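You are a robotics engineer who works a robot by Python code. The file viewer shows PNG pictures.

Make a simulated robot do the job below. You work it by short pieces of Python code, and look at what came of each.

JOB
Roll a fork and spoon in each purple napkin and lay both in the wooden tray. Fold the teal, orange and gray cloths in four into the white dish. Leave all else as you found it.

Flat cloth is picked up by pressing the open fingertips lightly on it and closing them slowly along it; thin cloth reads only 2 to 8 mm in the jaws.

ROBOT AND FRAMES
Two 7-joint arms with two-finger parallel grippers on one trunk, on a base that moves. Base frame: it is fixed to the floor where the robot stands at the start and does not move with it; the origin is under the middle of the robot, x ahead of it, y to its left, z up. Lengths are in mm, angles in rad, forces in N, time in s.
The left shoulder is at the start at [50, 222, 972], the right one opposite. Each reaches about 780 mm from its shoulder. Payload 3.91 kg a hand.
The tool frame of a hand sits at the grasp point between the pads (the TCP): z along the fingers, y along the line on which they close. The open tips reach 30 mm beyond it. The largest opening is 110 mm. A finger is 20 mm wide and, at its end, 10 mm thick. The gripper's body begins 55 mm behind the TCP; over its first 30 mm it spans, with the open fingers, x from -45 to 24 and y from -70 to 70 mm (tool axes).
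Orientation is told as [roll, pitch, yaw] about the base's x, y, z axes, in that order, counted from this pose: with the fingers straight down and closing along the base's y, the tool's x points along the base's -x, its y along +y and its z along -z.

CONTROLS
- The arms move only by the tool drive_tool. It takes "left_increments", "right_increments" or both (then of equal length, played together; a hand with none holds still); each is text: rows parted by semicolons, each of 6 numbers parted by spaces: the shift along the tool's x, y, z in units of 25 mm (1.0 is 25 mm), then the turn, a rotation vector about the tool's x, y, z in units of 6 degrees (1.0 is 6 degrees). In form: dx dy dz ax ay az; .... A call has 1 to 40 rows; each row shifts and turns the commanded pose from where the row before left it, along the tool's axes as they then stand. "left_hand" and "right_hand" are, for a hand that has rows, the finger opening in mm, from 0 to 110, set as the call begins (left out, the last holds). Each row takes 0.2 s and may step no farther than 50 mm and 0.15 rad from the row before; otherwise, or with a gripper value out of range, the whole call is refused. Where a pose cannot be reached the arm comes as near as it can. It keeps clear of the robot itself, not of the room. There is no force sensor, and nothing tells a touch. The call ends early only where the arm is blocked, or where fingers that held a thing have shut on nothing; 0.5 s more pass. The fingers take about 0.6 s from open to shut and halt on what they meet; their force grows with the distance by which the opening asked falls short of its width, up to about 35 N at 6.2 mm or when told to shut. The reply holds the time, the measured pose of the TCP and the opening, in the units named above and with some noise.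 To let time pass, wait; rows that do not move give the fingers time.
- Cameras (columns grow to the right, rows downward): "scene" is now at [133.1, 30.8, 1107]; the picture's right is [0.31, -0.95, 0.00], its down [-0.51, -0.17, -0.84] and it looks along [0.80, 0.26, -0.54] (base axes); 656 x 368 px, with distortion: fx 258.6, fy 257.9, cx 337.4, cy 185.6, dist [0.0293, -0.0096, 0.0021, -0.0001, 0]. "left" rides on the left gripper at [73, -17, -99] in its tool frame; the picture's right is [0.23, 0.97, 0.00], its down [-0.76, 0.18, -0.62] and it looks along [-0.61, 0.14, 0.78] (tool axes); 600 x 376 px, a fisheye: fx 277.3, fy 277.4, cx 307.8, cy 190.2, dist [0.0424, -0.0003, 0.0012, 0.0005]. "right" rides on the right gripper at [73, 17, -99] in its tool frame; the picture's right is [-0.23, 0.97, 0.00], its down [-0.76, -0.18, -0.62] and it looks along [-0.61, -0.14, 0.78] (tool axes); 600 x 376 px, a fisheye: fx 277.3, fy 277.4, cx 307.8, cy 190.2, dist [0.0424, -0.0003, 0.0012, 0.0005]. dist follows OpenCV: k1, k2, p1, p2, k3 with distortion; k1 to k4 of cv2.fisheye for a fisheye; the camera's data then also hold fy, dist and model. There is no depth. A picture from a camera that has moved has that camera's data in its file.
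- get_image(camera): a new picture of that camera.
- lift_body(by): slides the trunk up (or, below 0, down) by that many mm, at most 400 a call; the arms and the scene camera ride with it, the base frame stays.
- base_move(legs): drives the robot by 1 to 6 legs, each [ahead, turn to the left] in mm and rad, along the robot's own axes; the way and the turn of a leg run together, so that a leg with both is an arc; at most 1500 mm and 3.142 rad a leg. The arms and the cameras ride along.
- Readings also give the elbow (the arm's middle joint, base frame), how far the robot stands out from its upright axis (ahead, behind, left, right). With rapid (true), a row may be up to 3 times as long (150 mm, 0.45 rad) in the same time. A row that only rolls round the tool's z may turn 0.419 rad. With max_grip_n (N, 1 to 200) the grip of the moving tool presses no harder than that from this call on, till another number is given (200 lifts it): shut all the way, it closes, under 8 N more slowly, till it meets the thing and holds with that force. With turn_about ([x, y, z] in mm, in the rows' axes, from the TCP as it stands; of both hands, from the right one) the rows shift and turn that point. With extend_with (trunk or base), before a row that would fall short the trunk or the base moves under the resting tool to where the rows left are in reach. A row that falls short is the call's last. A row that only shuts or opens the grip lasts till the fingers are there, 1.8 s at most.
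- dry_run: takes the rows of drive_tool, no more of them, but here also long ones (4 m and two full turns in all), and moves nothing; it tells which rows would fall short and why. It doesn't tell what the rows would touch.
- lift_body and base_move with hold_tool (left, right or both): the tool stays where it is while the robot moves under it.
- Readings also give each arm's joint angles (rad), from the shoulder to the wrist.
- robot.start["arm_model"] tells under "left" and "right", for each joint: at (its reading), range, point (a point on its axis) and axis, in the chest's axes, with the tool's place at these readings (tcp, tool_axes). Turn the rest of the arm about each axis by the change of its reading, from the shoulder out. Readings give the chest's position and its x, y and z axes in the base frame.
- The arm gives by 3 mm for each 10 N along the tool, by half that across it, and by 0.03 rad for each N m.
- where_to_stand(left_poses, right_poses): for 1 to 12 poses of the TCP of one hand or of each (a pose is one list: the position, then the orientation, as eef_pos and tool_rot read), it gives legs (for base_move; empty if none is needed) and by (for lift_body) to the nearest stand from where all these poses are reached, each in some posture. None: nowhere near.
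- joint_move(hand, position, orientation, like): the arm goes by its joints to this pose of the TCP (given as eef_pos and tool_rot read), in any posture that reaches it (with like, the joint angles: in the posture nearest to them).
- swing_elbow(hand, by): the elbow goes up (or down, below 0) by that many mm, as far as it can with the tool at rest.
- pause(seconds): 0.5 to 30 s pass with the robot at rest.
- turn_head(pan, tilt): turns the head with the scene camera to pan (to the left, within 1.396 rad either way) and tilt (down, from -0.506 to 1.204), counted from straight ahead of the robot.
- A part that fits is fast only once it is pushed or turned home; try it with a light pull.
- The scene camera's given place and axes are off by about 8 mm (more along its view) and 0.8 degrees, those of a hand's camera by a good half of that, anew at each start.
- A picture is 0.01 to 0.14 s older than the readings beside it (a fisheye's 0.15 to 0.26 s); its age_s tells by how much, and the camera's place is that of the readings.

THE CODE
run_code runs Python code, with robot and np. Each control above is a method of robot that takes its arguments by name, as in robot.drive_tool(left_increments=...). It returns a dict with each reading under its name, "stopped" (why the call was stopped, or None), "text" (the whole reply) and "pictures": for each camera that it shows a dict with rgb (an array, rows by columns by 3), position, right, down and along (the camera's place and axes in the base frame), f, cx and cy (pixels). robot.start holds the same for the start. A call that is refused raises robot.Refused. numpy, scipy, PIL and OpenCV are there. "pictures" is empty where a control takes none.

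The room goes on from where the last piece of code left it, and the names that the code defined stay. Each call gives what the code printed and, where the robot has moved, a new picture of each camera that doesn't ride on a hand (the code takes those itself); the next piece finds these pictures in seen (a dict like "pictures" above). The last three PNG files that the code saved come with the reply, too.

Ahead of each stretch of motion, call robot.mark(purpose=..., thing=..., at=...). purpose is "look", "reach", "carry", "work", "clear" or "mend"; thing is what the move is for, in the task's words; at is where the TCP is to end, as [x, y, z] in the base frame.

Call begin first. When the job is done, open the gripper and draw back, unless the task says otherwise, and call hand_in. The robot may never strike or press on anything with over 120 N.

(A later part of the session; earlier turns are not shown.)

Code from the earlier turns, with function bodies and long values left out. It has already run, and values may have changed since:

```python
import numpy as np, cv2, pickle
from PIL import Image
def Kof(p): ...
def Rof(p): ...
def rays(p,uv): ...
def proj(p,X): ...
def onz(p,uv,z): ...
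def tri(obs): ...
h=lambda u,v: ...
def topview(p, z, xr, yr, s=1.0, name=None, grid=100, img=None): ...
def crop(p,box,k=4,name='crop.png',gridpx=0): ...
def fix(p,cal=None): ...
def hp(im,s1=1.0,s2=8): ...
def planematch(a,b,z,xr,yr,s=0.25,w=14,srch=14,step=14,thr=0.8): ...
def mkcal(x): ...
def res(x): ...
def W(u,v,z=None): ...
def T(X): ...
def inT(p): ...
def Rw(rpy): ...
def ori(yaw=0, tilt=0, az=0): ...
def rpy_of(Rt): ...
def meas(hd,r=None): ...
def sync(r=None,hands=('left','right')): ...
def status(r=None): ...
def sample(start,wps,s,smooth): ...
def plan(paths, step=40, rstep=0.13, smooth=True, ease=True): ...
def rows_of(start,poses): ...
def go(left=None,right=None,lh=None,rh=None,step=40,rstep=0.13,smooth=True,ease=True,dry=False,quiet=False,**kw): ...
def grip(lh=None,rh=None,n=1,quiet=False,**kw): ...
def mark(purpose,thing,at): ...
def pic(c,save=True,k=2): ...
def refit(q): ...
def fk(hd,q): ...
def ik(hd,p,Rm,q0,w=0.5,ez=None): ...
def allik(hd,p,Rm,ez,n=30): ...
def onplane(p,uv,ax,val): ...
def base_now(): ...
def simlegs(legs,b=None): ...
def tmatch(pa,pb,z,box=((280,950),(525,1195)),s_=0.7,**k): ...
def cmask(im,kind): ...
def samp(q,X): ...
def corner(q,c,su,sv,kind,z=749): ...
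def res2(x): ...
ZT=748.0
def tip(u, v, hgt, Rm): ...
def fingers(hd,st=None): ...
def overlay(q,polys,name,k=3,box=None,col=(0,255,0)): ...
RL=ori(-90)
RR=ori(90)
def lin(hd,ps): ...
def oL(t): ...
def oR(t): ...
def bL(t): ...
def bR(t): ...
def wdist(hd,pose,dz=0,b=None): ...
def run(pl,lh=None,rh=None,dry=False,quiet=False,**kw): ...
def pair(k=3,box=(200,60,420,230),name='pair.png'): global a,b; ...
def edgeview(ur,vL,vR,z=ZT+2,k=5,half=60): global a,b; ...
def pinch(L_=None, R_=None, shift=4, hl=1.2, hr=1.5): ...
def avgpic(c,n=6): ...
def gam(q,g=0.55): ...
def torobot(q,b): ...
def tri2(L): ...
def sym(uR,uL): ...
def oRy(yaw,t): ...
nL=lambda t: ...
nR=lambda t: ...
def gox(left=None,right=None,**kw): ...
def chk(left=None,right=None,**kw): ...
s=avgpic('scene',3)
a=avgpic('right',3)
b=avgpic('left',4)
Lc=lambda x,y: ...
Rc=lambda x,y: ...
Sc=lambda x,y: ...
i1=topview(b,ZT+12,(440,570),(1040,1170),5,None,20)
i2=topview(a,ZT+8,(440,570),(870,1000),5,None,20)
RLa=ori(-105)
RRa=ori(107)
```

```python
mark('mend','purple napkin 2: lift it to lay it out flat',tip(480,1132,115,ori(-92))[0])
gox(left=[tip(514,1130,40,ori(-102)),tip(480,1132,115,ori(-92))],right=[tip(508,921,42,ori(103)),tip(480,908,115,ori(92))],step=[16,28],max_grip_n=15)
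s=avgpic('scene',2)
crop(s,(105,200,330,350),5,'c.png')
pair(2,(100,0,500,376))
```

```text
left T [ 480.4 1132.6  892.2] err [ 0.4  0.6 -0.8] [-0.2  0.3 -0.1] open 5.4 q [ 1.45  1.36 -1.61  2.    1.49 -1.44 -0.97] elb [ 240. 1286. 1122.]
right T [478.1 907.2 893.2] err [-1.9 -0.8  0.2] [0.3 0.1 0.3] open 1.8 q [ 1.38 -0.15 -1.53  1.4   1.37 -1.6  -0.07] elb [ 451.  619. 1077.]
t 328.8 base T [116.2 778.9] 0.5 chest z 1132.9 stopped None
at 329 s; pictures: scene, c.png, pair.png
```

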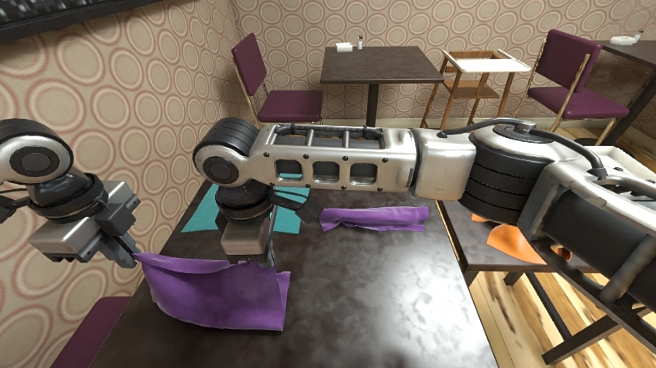

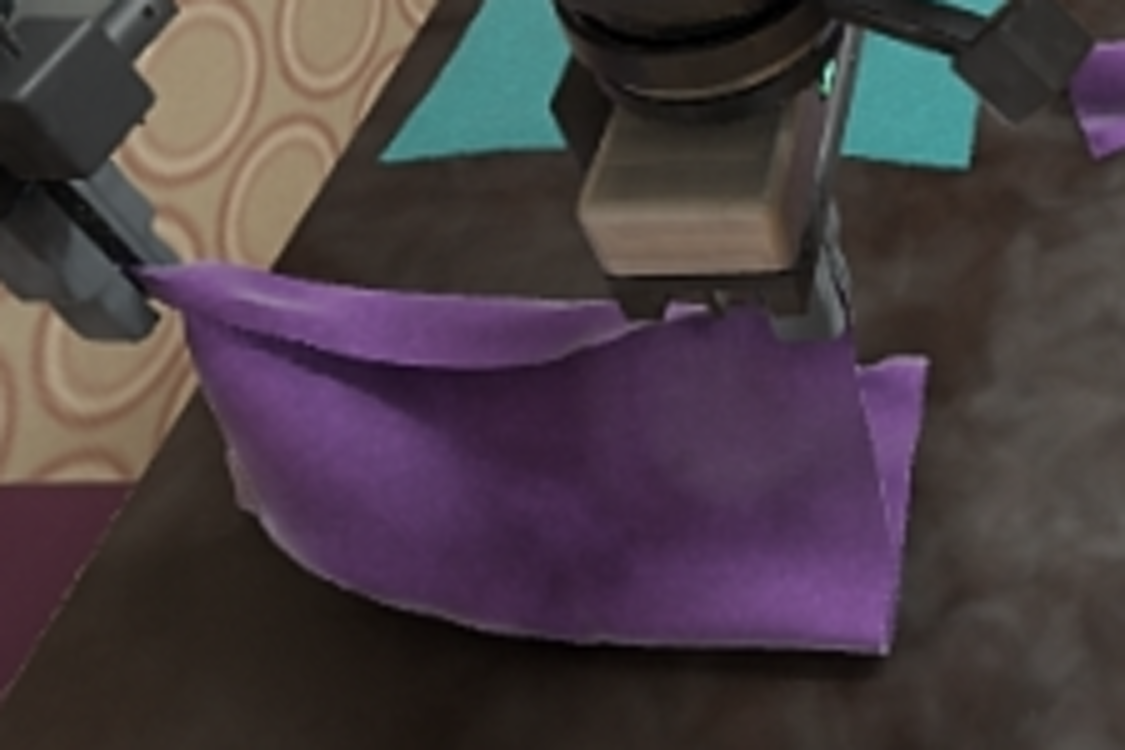

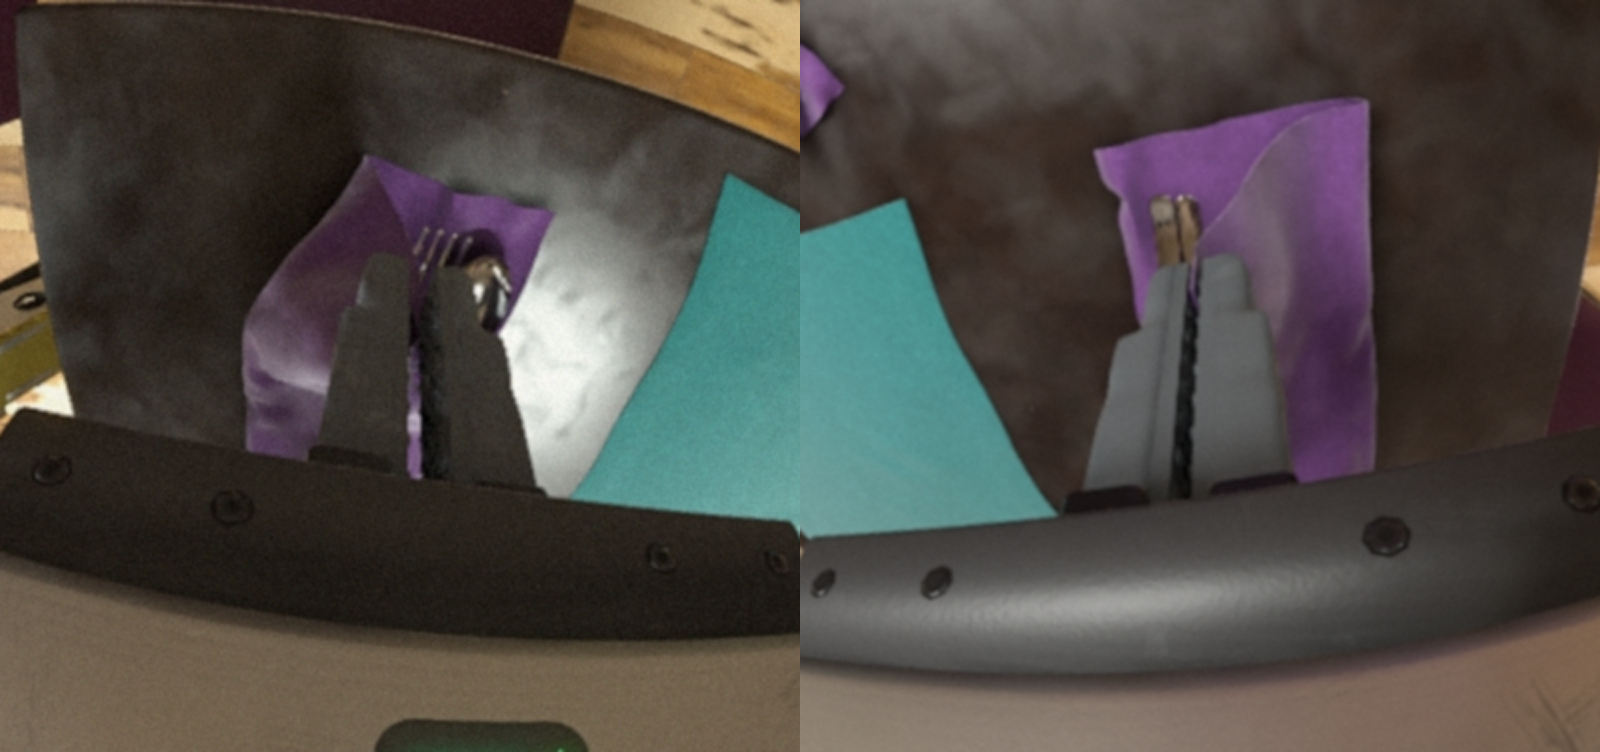

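```python
Lp=[tip(474,1133,200,oL(10)),tip(474,1133,296,oL(22)),tip(530,980,305,oL(25)),tip(598,820,278,oL(25))]
Rp=[tip(474,905,200,oR(10)),tip(474,904,296,oR(22)),tip(530,751,305,oR(25)),tip(598,591,278,oR(25))]
mark('mend','purple napkin 2: lay it out flat',tip(350,820,6,oL(0))[0])
gox(left=Lp,right=Rp,step=[25,18,40,40])
s=avgpic('scene',2)
topview(s,ZT+5,(380,760),(540,1190),2,'top.png',50)
pair(2,(100,0,500,376))
```

```text
left T [ 585.4  820.2 1052.4] err [ 0.1  0.2 -0.8] [-0.2  0.  -0.3] open 1.9 q [ 1.76  0.4  -1.49  1.79  1.35 -1.6  -0.21] elb [ 437. 1100. 1187.]
right T [ 585.   590.1 1052.9] err [-0.3 -0.9 -0.3] [0.1 0.1 0.1] open 1.8 q [ 1.72  0.87 -1.42  1.98  1.37 -1.58 -0.47] elb [ 372.  341. 1165.]
t 333.3 base T [116.2 778.9] 0.5 chest z 1131.7 stopped None
at 334 s; pictures: scene, top.png, pair.png
```

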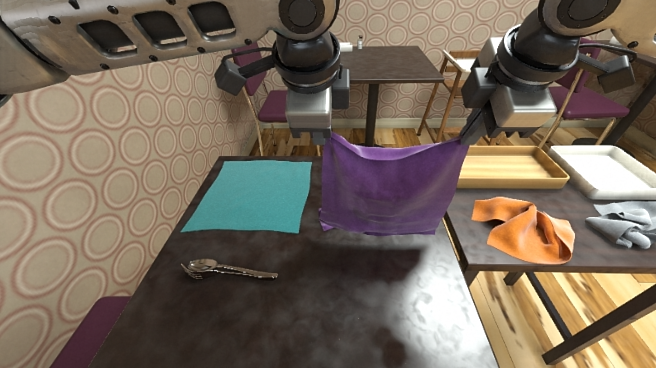

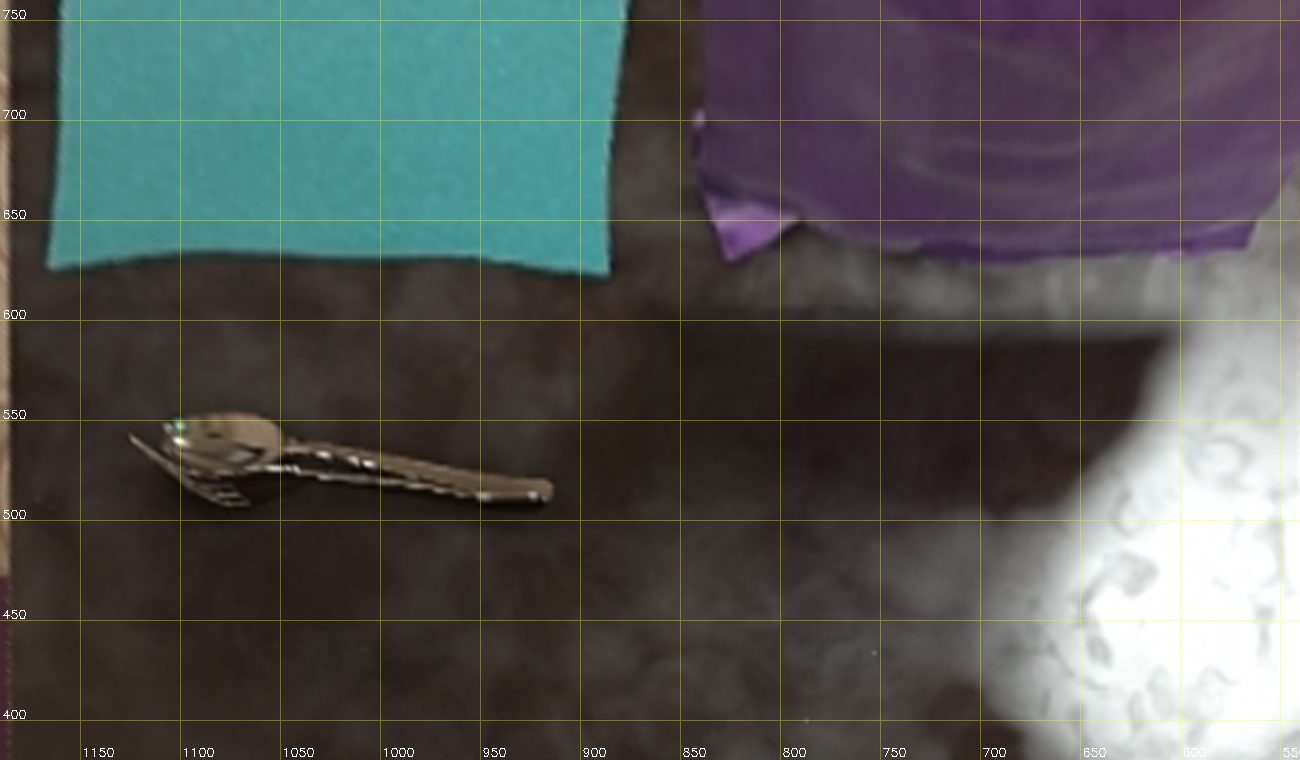

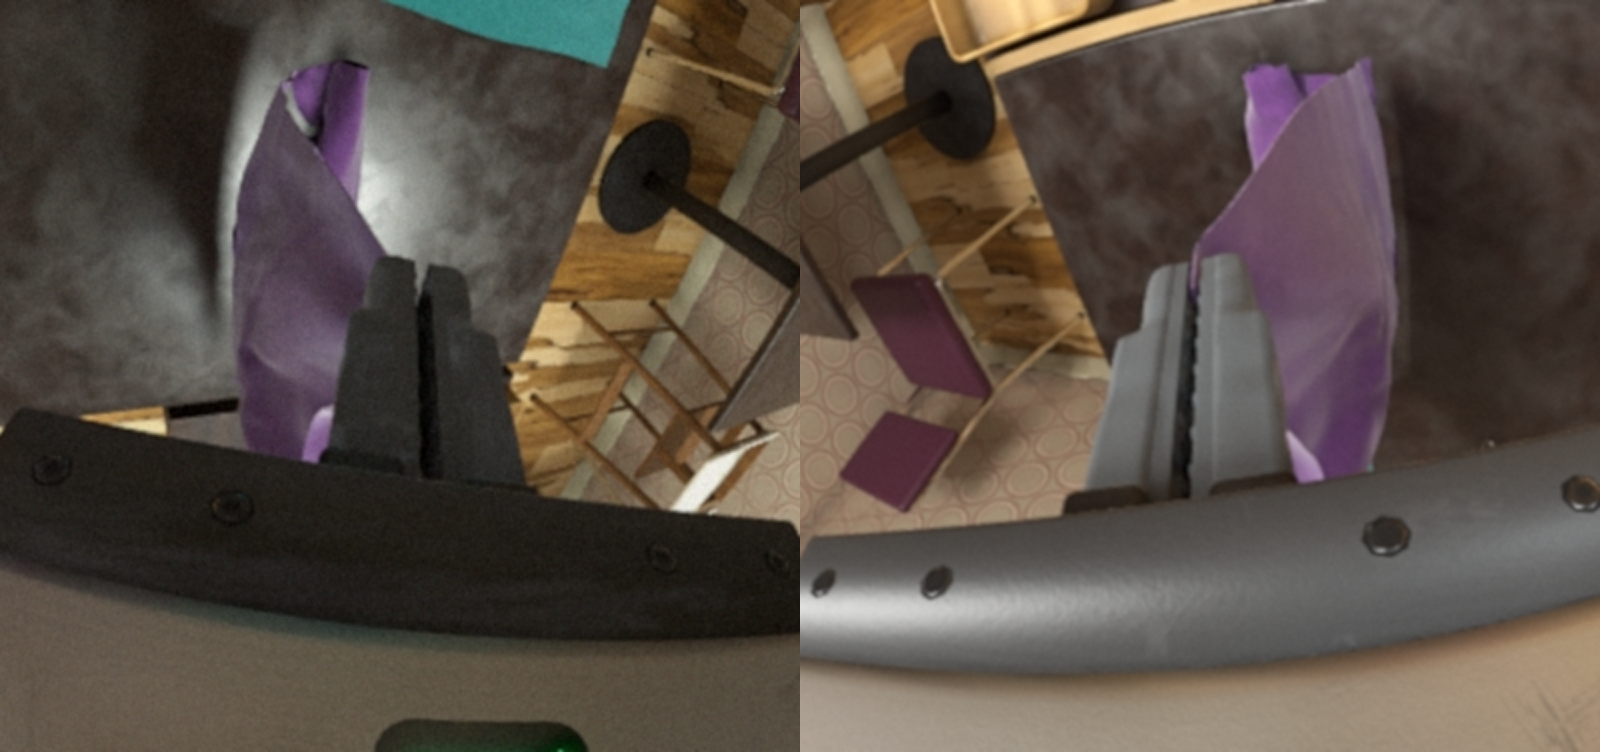

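```python
Lp=[tip(594,820,250,oL(25)),tip(480,820,138,oL(22)),tip(385,820,42,oL(10)),tip(350,820,10,oL(2)),tip(345,820,6,oL(0))]
Rp=[tip(594,591,250,oR(25)),tip(480,591,138,oR(22)),tip(385,591,42,oR(10)),tip(350,591,10,oR(2)),tip(345,591,6,oR(0))]
gox(left=Lp,right=Rp,step=[20,30,30,20,8])
s=avgpic('scene',2)
topview(s,ZT+2,(330,730),(530,900),2.5,'top.png',50)
pair(2,(100,0,500,376))
```

```text
left T [344.3 820.3 784.8] err [-0.7  0.3  0.8] [-0.1  0.2 -0.1] open 1.9 q [ 1.21  0.38 -1.89  2.21  1.03 -1.42  0.34] elb [ 424. 1094. 1026.]
right T [344.9 590.  783.3] err [-0.1 -1.  -0.7] [0.1 0.1 0.4] open 1.8 q [ 1.12  1.01 -1.86  2.43  0.89 -1.34 -0.04] elb [ 321.  313. 1051.]
t 338.4 base T [116.2 778.9] 0.5 chest z 1132.2 stopped None
at 338 s; pictures: scene, top.png, pair.png
```

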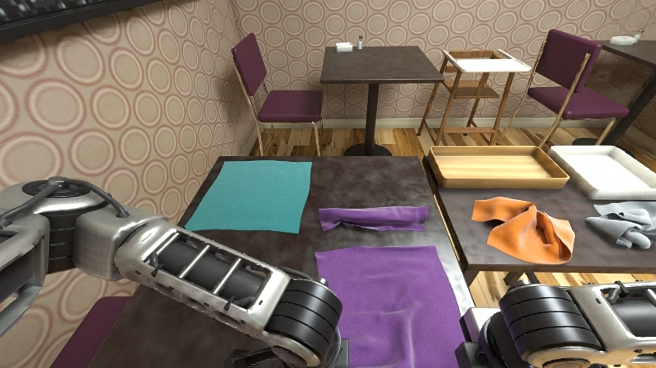

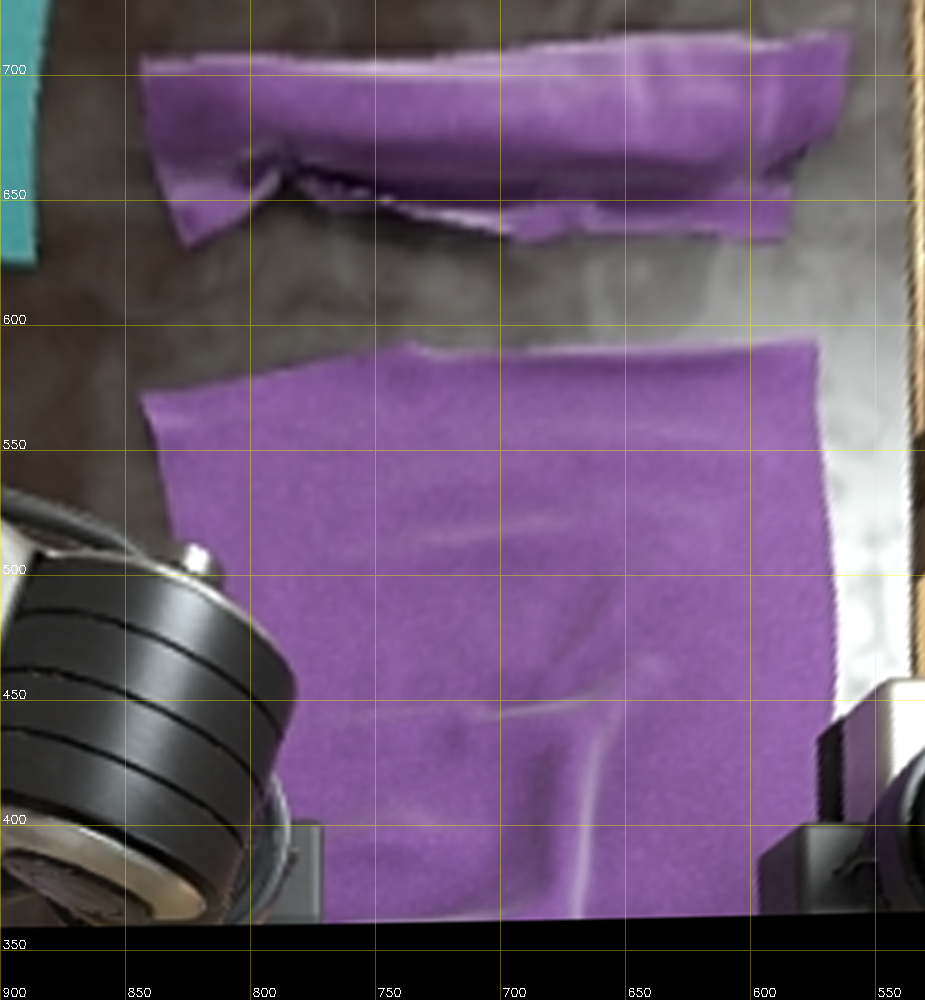

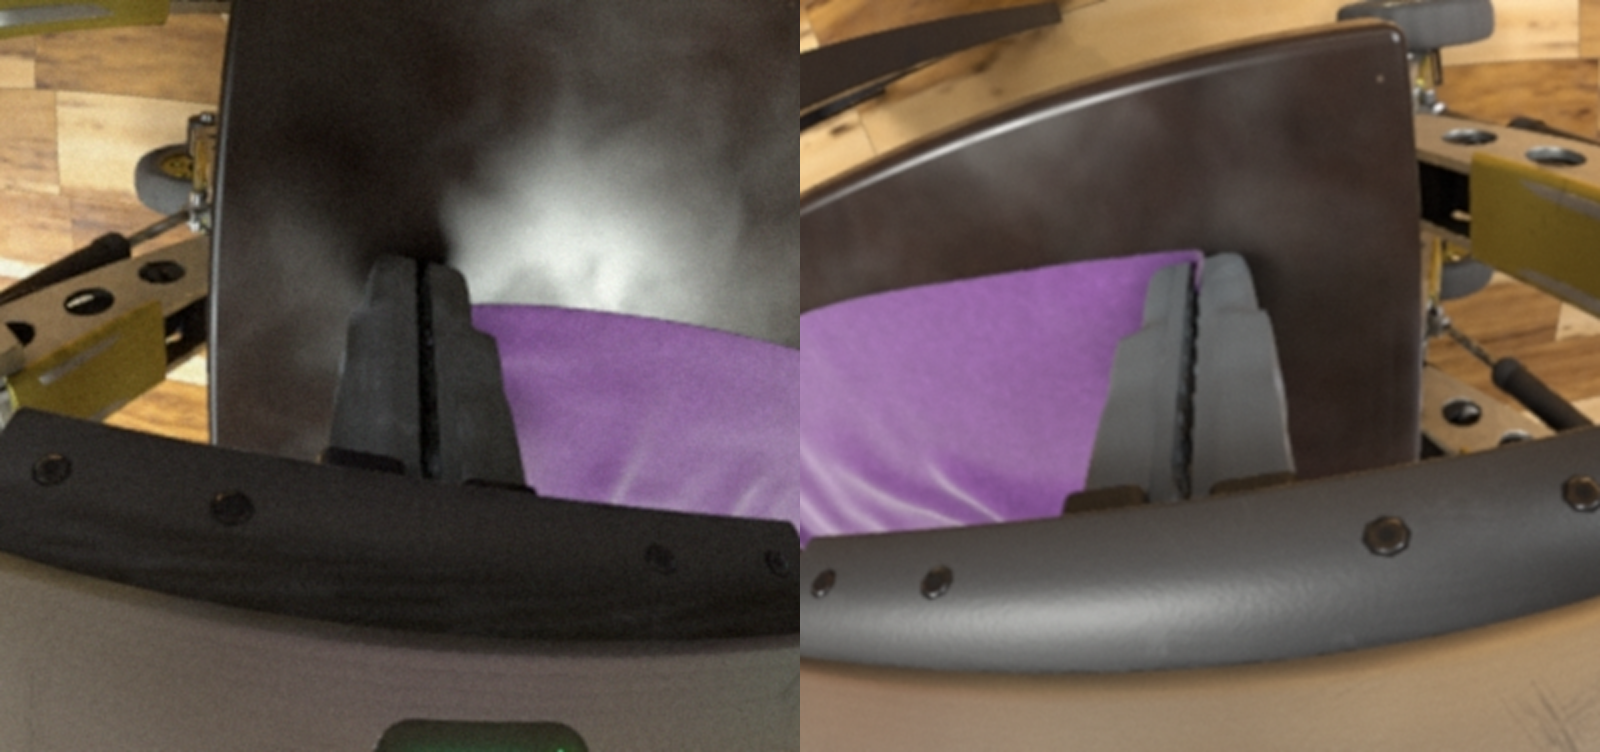

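```python
mark('clear','purple napkin 2',tip(350,830,50,RL)[0])
run({'left':[tip(344,820,h,RL) for h in(7,8,9)],'right':[tip(344,591,h,RR) for h in(7,8,9)]},lh=18,rh=18,quiet=True)
mark('reach','spoon of napkin 2',tip(522,1005,70,ori(-98))[0])
gox(left=[tip(346,826,42,RL),tip(440,920,85,ori(-94)),tip(522,1005,70,ori(-98))],right=[tip(346,586,42,RR),tip(450,560,85,RR),tip(560,545,75,RR)],step=[22,42,42],lh=26,rh=26)
s=avgpic('scene',3)
b=avgpic('left',4)
crop(b,(220,20,400,260),5,'c.png',20)
crop(s,(165,235,295,295),8,'c2.png',10)
topview(s,ZT+2,(330,730),(530,1150),2,'top.png',50)
```

```text
right err [-0.4 -0.8 -0.9]
left T [ 522.5 1005.7  847.4] err [ 0.5  0.7 -0.6] [-0.1  0.2  0. ] open 25.9 q [ 1.47  0.94 -1.76  1.9   1.43 -1.34 -0.73] elb [ 351. 1227. 1107.]
right T [560.4 544.4 852.9] err [ 0.4 -0.6 -0.1] [0.2 0.1 0.4] open 25.8 q [ 1.4   0.89 -1.63  1.75  1.43 -1.4  -0.69] elb [ 367.  337. 1094.]
t 341.9 base T [116.2 778.9] 0.5 chest z 1130.4 stopped None
at 342 s; pictures: scene, c.png, c2.png, top.png
```

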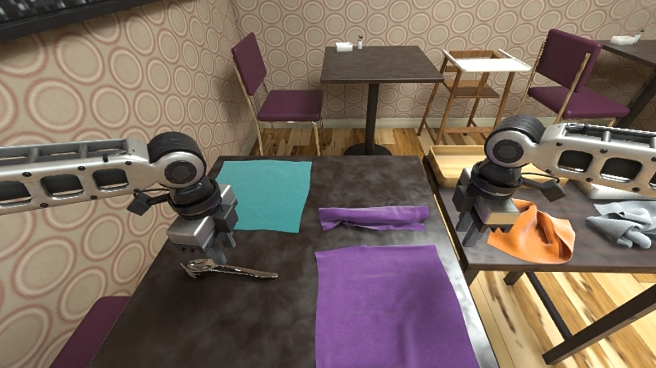

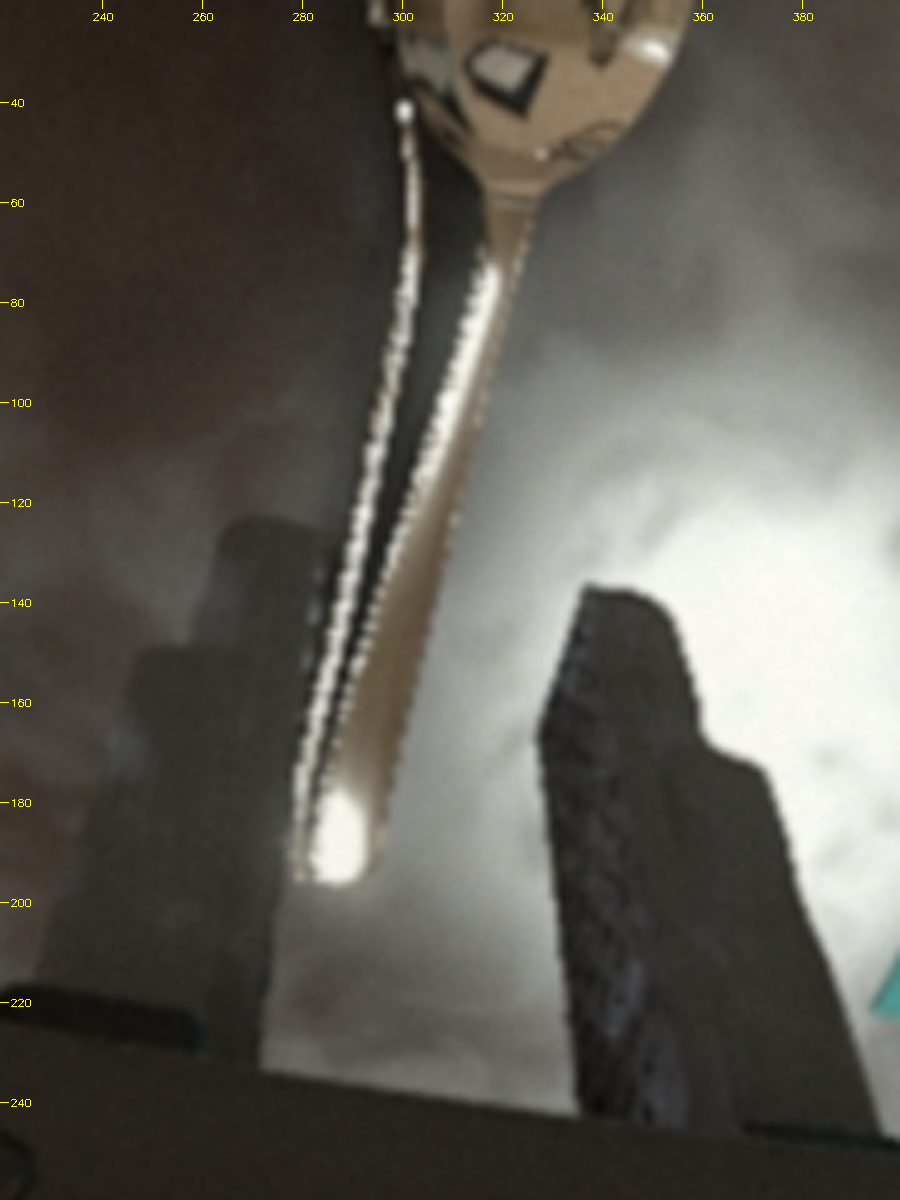

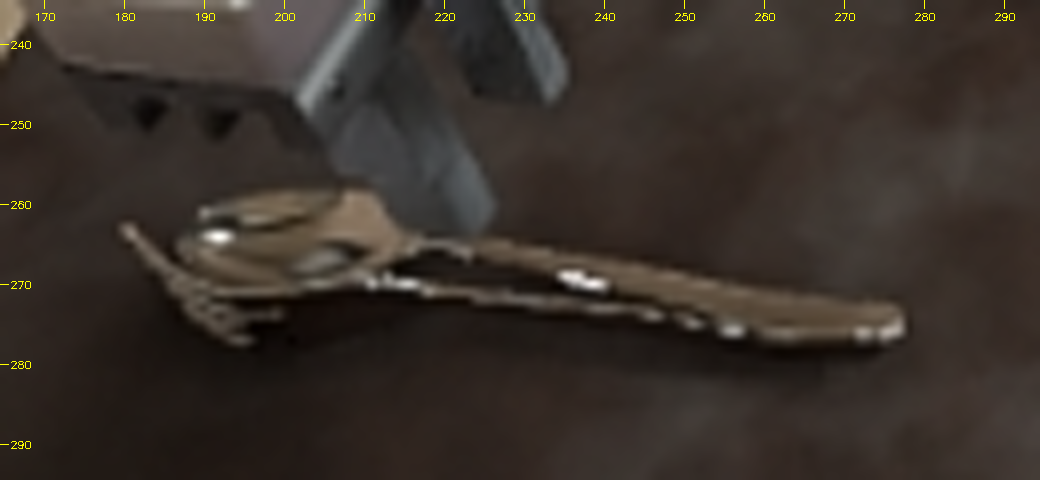

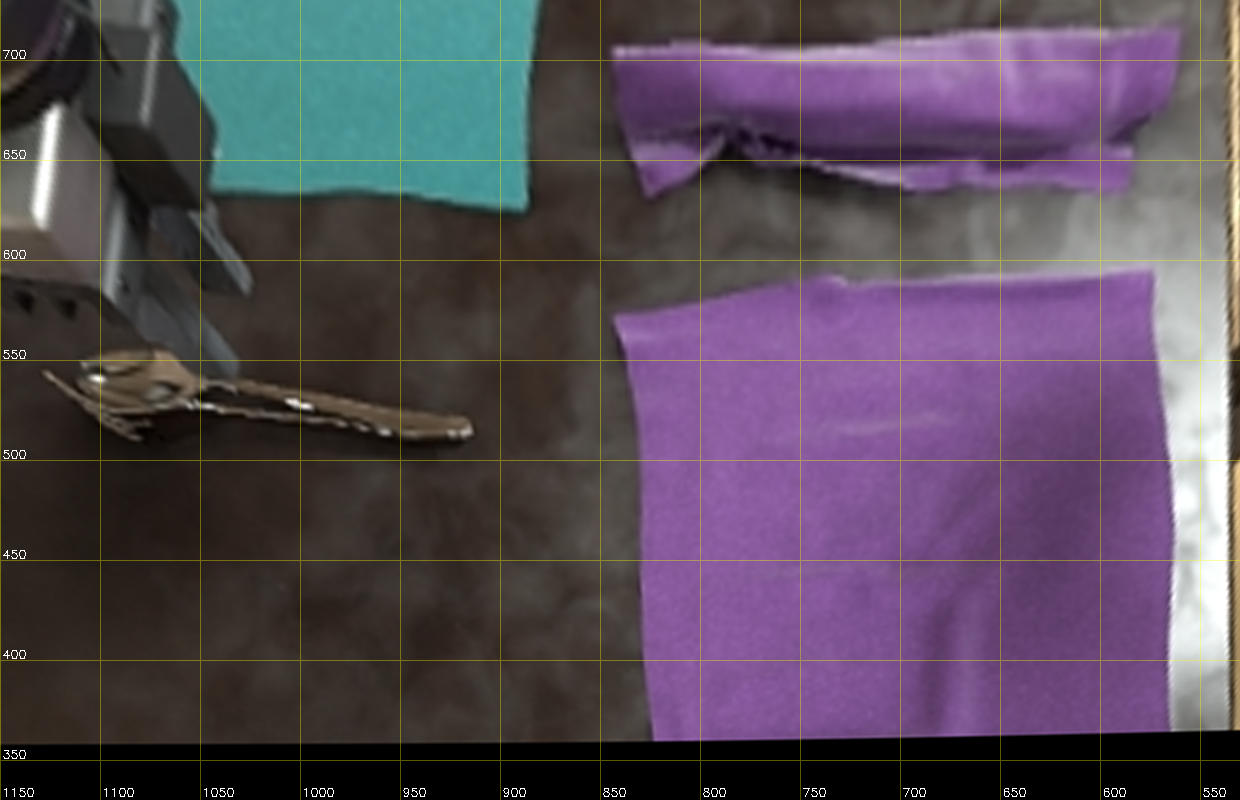

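```python
def curvetri(qa,ptsa,qb,ptsb):
    # for each point in qa find the best matching point on polyline ptsb in qb
    P=np.array(ptsb,float); t=np.linspace(0,len(P)-1,200); D=np.stack([np.interp(t,np.arange(len(P)),P[:,i]) for i in(0,1)],1)
    out=[]
    for p in ptsa:
        rs=[tri([(qa,p),(qb,d)]) for d in D]; k=int(np.argmin([r[1][0] for r in rs])); out.append(np.r_[rs[k][0]-[0,0,ZT],rs[k][1][0]])
    return np.array(out).round(1)
B=lambda x,y:(220+x/5-.4,20+y/5-.4); S=lambda x,y:(165+x/8-.44,235+y/8-.44)
print('fork top edge'); print(curvetri(b,[B(405,110),B(413,200),B(411,270),B(395,360),B(375,450),B(345,600),B(315,750),B(298,870)],s,[S(200,290),S(300,287),S(370,282),S(420,288),S(520,300),S(650,315),S(730,330),S(800,335),S(890,335)]))
print('spoon centre'); print(curvetri(b,[B(512,195),B(500,260),B(455,410),B(405,580),B(365,740),B(338,875)],s,[S(380,240),S(420,243),S(480,250),S(580,270),S(700,297),S(800,318),S(900,322)]))
for z in(8,15): 
    i1=topview(b,ZT+z,(480,570),(900,1130),5,None,10)
    Image.fromarray(i1).save(f'e{z}.png')
```

```text
fork top edge
[[ 516.6 1050.2   19.9    0. ]
 [ 518.6 1037.7   14.7    0. ]
 [ 519.2 1027.2   10.9    0.1]
 [ 518.  1013.7    9.9    0.1]
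 [ 516.1 1000.2   10.7    0.1]
 [ 513.2  975.1   10.3    0. ]
 [ 509.7  945.8    8.6    0. ]
 [ 507.7  922.4   11.5    0.1]]
spoon centre
[[ 531.3 1039.4   13.9    0. ]
 [ 530.8 1030.2   12.8    0. ]
 [ 527.  1007.8   12.1    0. ]
 [ 522.   979.     9.5    0.1]
 [ 517.8  944.7    2.8    0. ]
 [ 514.7  916.6    5.     0. ]]
at 342 s; pictures: e8.png, e15.png
```

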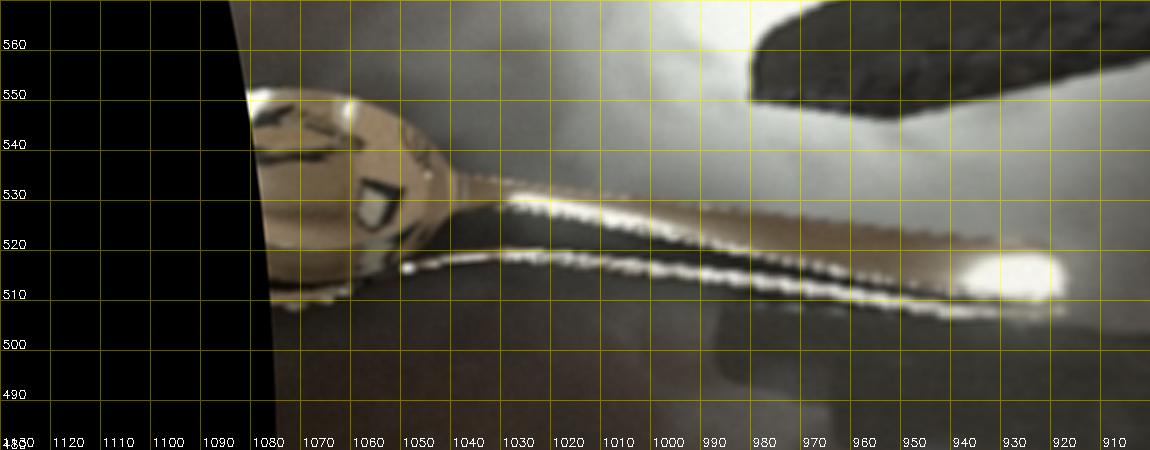

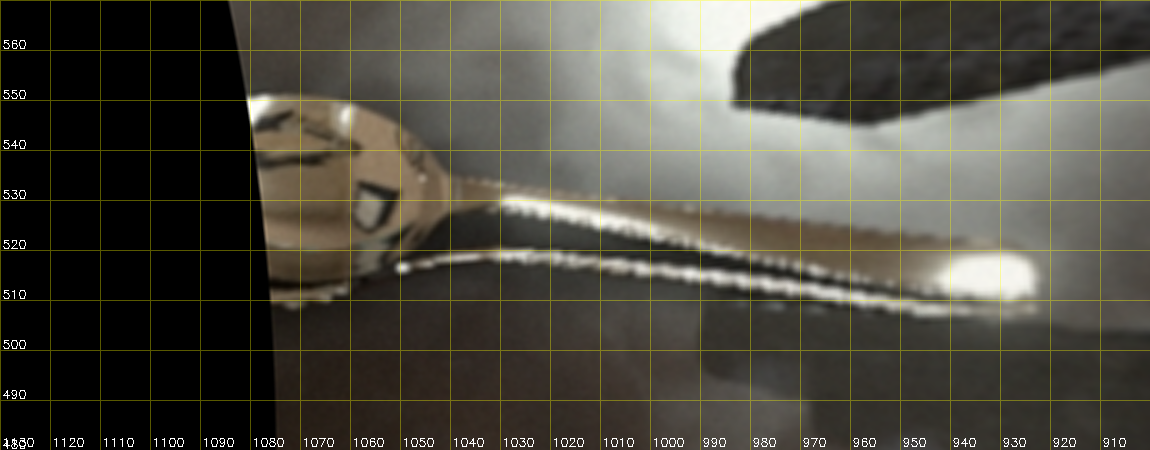

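```python
Rg=ori(-97)
mark('reach','fork and spoon of napkin 2',tip(524,1012,3.5,Rg)[0])
gox(left=[tip(524,1012,25,Rg),tip(524,1012,3.8,Rg)],step=[22,11],lh=30,quiet=True)
grip(lh=0,n=5,max_grip_n=7)
s=avgpic('scene',2); b=avgpic('left',2)
crop(b,(200,20,420,260),4,'c.png',20)
crop(s,(165,235,295,295),8,'c2.png',10)
```

```text
left err [ 0.4 -0.5 -1.2]
left T [ 524.5 1011.5  781.8] err [ 0.5 -0.5  0. ] [-0.2  0.2  0.1] open 14.9 q [ 1.33  0.9  -1.79  1.79  1.32 -1.21 -0.74] elb [ 355. 1220. 1078.]
right T [560.  544.2 852.9] err [-0.  -0.8 -0.1] [0.2 0.1 0.4] open 25.8 q [ 1.4   0.89 -1.63  1.76  1.43 -1.4  -0.69] elb [ 367.  337. 1094.]
t 349.2 base T [116.2 778.9] 0.5 chest z 1130.4 stopped None
at 349 s; pictures: scene, c.png, c2.png
```

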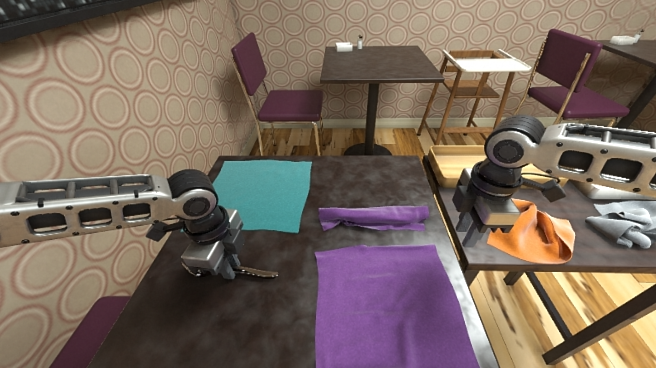

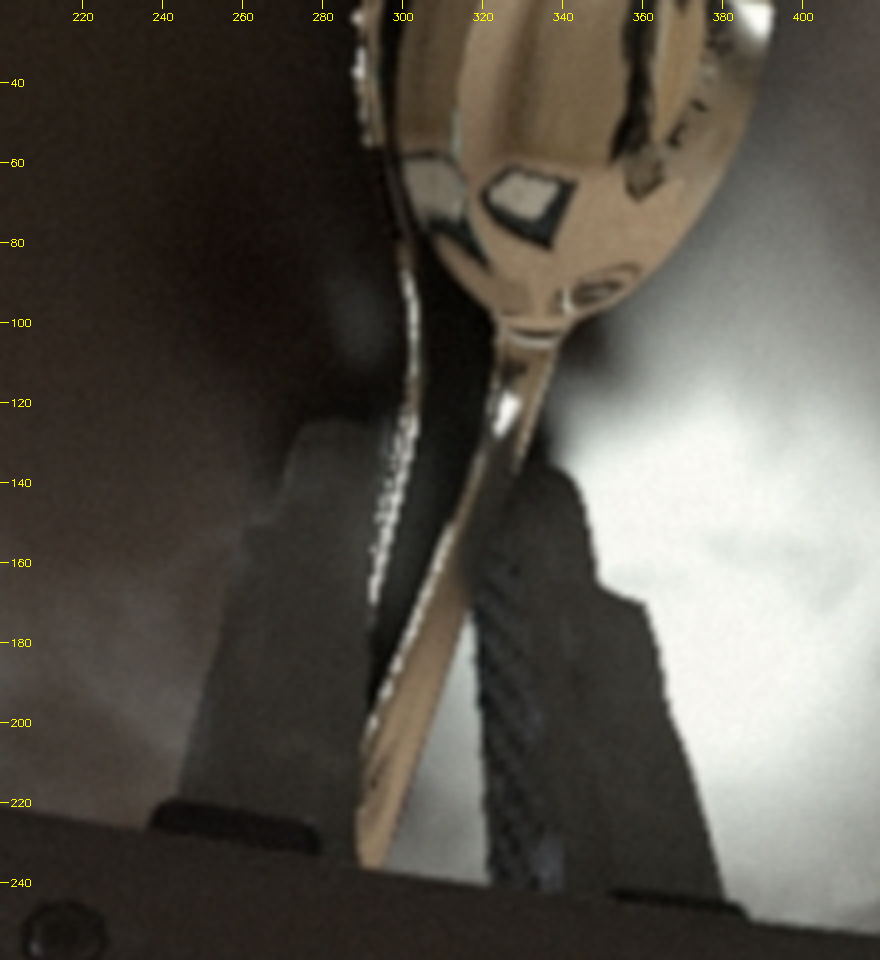

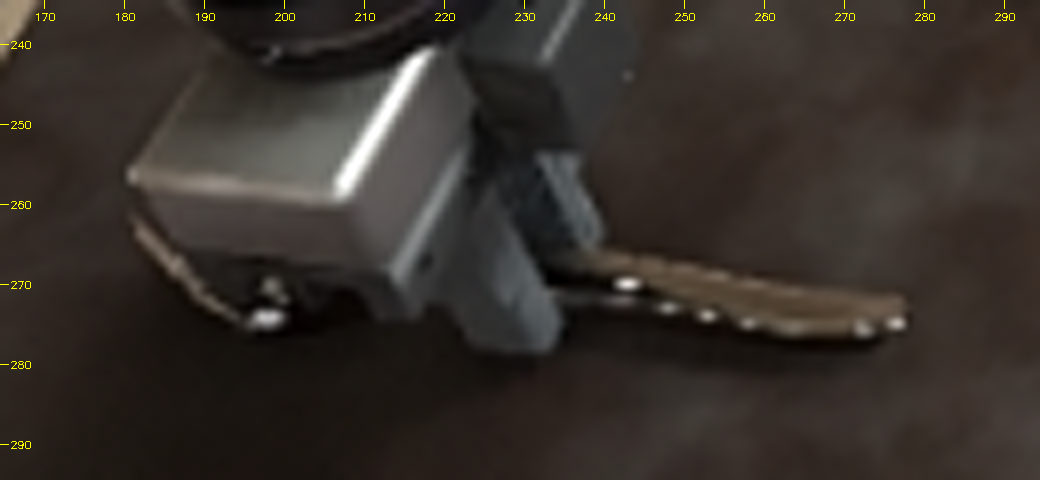

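```python
Rd=ori(-86.5)
mark('carry','fork and spoon of napkin 2',tip(505,696,6.5,Rd)[0])
gox(left=[tip(524,1008,14,Rg),tip(522,985,24,ori(-96))],step=[8,14],max_grip_n=10)
s=avgpic('scene',2); b=avgpic('left',2)
crop(b,(200,20,420,260),4,'c.png',20)
crop(s,(165,225,305,295),8,'c2.png',10)
```

```text
left T [522.8 984.7 801.6] err [ 0.8 -0.3 -0.4] [-0.1  0.3 -0.4] open 14.7 q [ 1.36  0.85 -1.77  1.84  1.34 -1.27 -0.65] elb [ 366. 1210. 1082.]
right T [560.2 544.3 852.8] err [ 0.2 -0.7 -0.2] [0.2 0.1 0.4] open 25.8 q [ 1.4   0.89 -1.63  1.76  1.43 -1.4  -0.69] elb [ 367.  337. 1094.]
t 350.8 base T [116.2 778.9] 0.5 chest z 1130.4 stopped None
at 351 s; pictures: scene, c.png, c2.png
```

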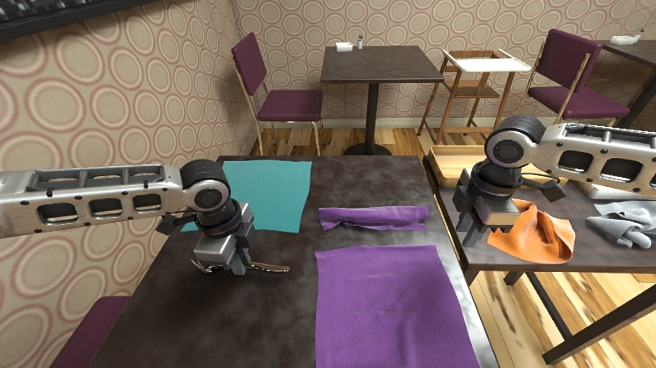

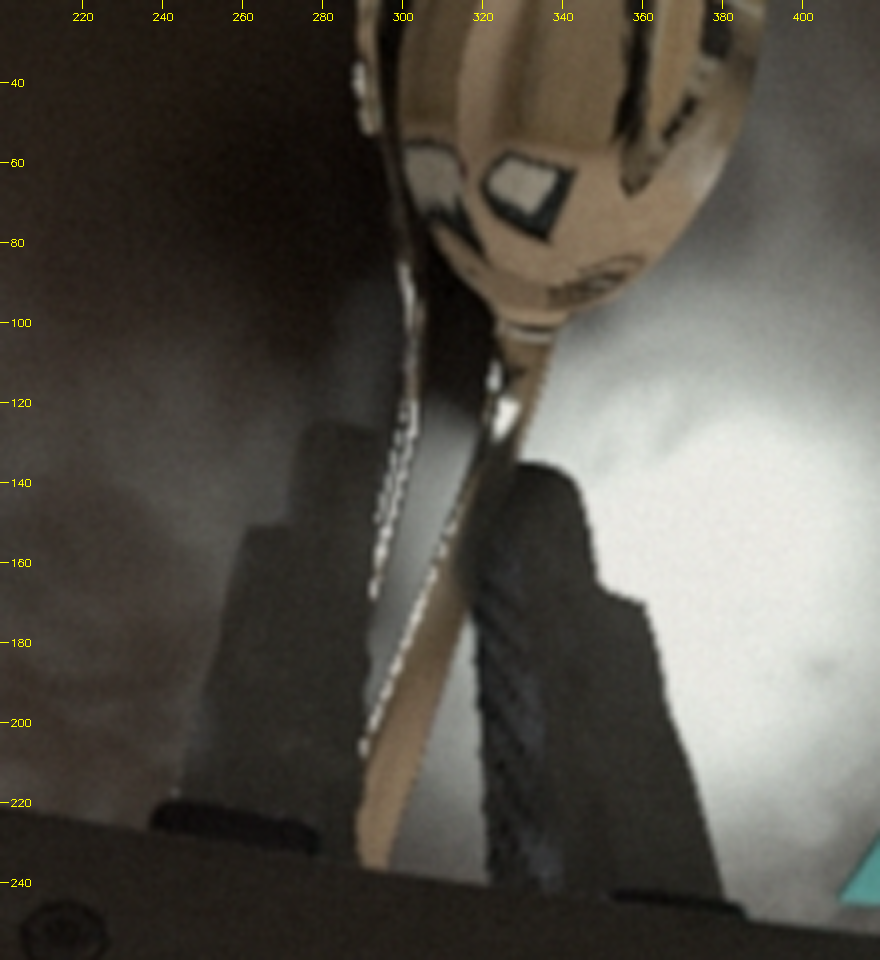

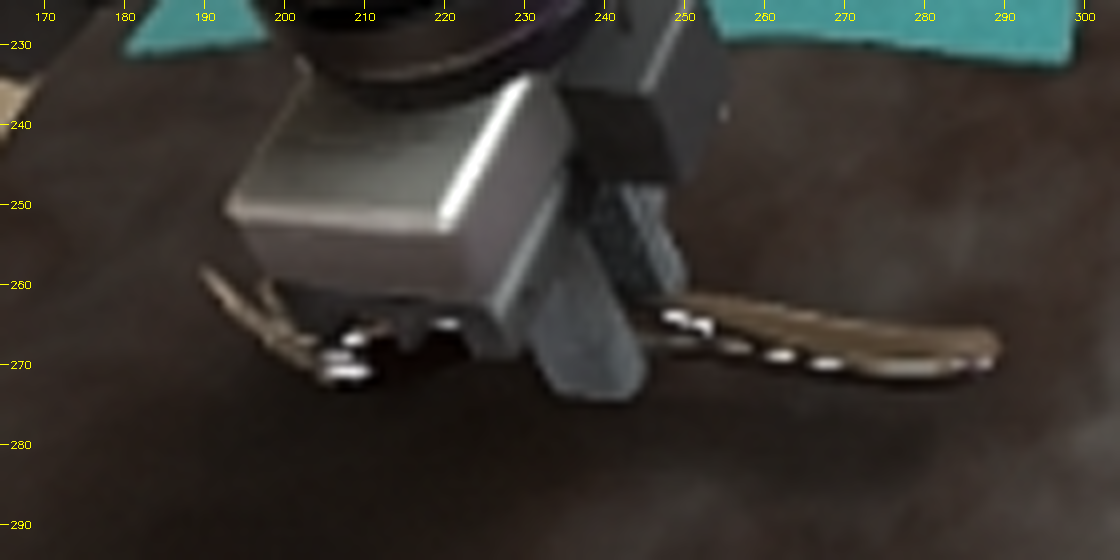

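```python
gox(left=[tip(514,860,32,ori(-92)),tip(506,712,28,Rd),tip(505,696,16,Rd),tip(505,696,6.6,Rd)],step=[30,30,14,6])
mark('clear','fork and spoon of napkin 2',tip(510,720,60,Rd)[0])
run({'left':[tip(505,696,6.6,Rd),tip(505,696,7,Rd),tip(505,696,8,Rd)]},lh=25,quiet=True)
gox(left=[tip(505,698,40,Rd),tip(525,770,62,Rd)],step=[16,30],quiet=True)
s=avgpic('scene',3); b=avgpic('left',3); a=avgpic('right',2)
topview(s,ZT+8,(400,640),(540,880),3,'top.png',50)
i1=topview(b,ZT+8,(440,620),(660,880),4,None,20); i2=topview(a,ZT+2,(440,620),(530,700),4,None,20)
Image.fromarray(np.hstack([i1,i2])).save('e.png')
```

```text
left T [504.7 696.1 785.1] err [-0.3  0.1  0.5] [-0.   0.3 -0.2] open 14.7 q [ 1.27 -0.03 -1.73  1.34  1.31 -1.36 -0.09] elb [ 445.  971. 1040.]
right T [560.1 544.2 852.8] err [ 0.1 -0.8 -0.2] [0.2 0.1 0.4] open 25.8 q [ 1.39  0.89 -1.63  1.75  1.43 -1.4  -0.69] elb [ 367.  337. 1095.]
t 356.1 base T [116.2 778.9] 0.5 chest z 1131.7 stopped None
at 359 s; pictures: scene, top.png, e.png
```

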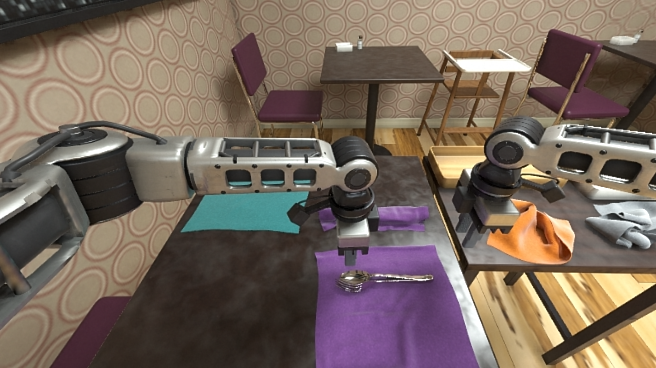

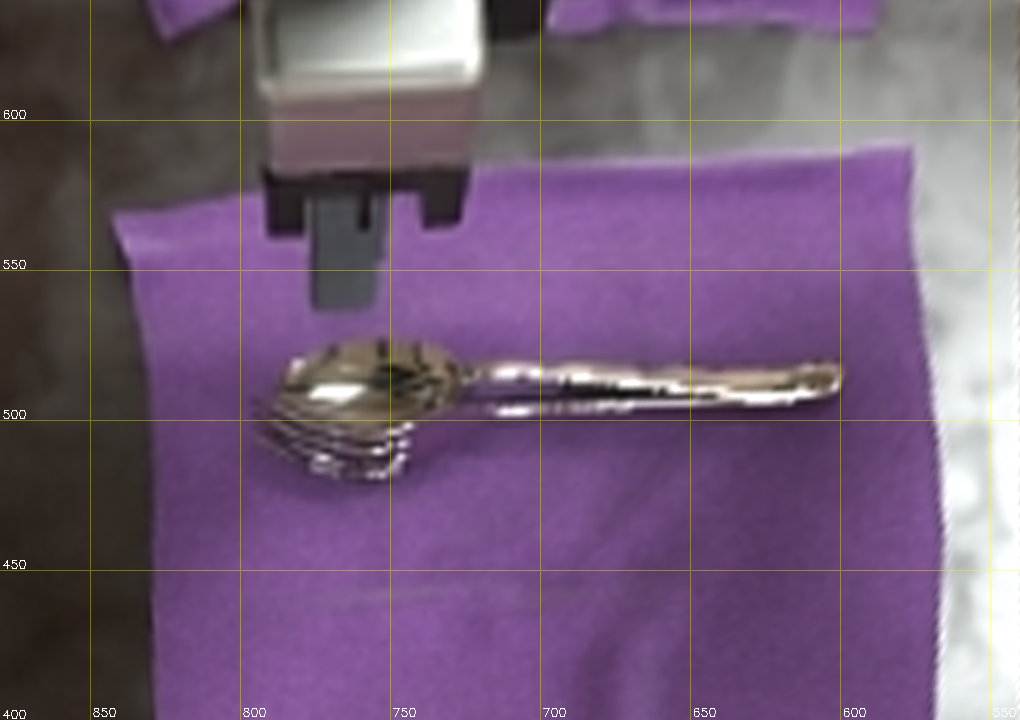

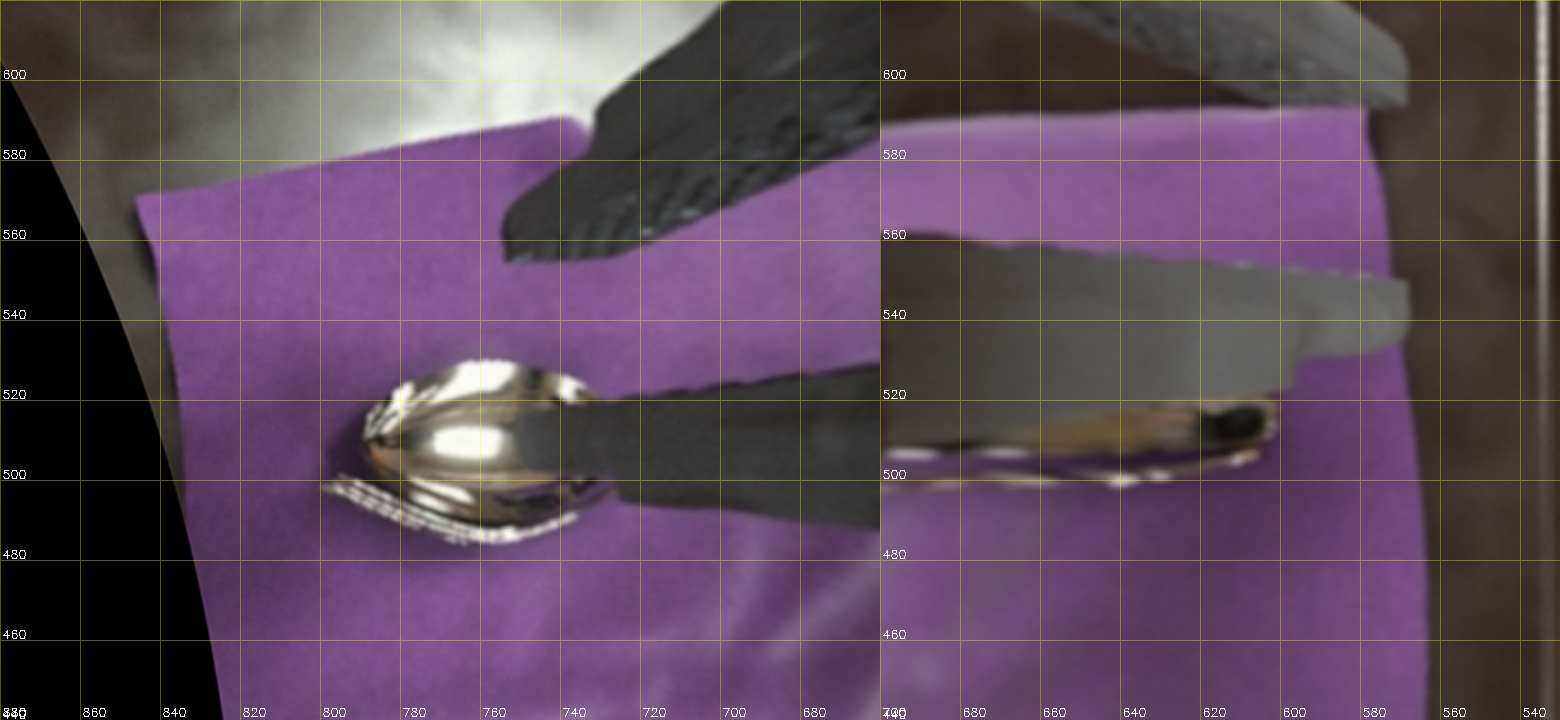

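```python
Rl2=ori(-80); Rr2=ori(91)
mark('reach','purple napkin 2: far edge',tip(558,816,1.2,Rl2)[0])
gox(left=[tip(552,810,48,Rl2),tip(558,816,18,Rl2)],right=[tip(573,588,48,Rr2),tip(575,597,18,Rr2)],lh=26,rh=26,step=[28,20],quiet=True)
pinch(L_=(558,816,Rl2,(-1,-0.17)),R_=(575,597,Rr2,(-1,0)))
pair(2,(100,0,500,300))
```

```text
left err [ 0.1 -0.3  1.5]
right err [-0.1  0.2  1.7]
left T [554.6 814.9 780.7] err [ 0.6 -0.4  1.5] [-0.1  0.1 -0.4] open 1.9 q [ 1.29  0.3  -1.72  1.46  1.32 -1.32 -0.19] elb [ 439. 1068. 1047.]
right T [571.5 597.1 781.2] err [0.5 0.1 1.7] [ 0.4 -0.3  0.4] open 1.9 q [ 1.28  0.69 -1.69  1.59  1.33 -1.27 -0.64] elb [ 398.  382. 1059.]
t 363.9 base T [116.2 778.9] 0.5 chest z 1131.7 stopped None
at 364 s; pictures: scene, pair.png
```

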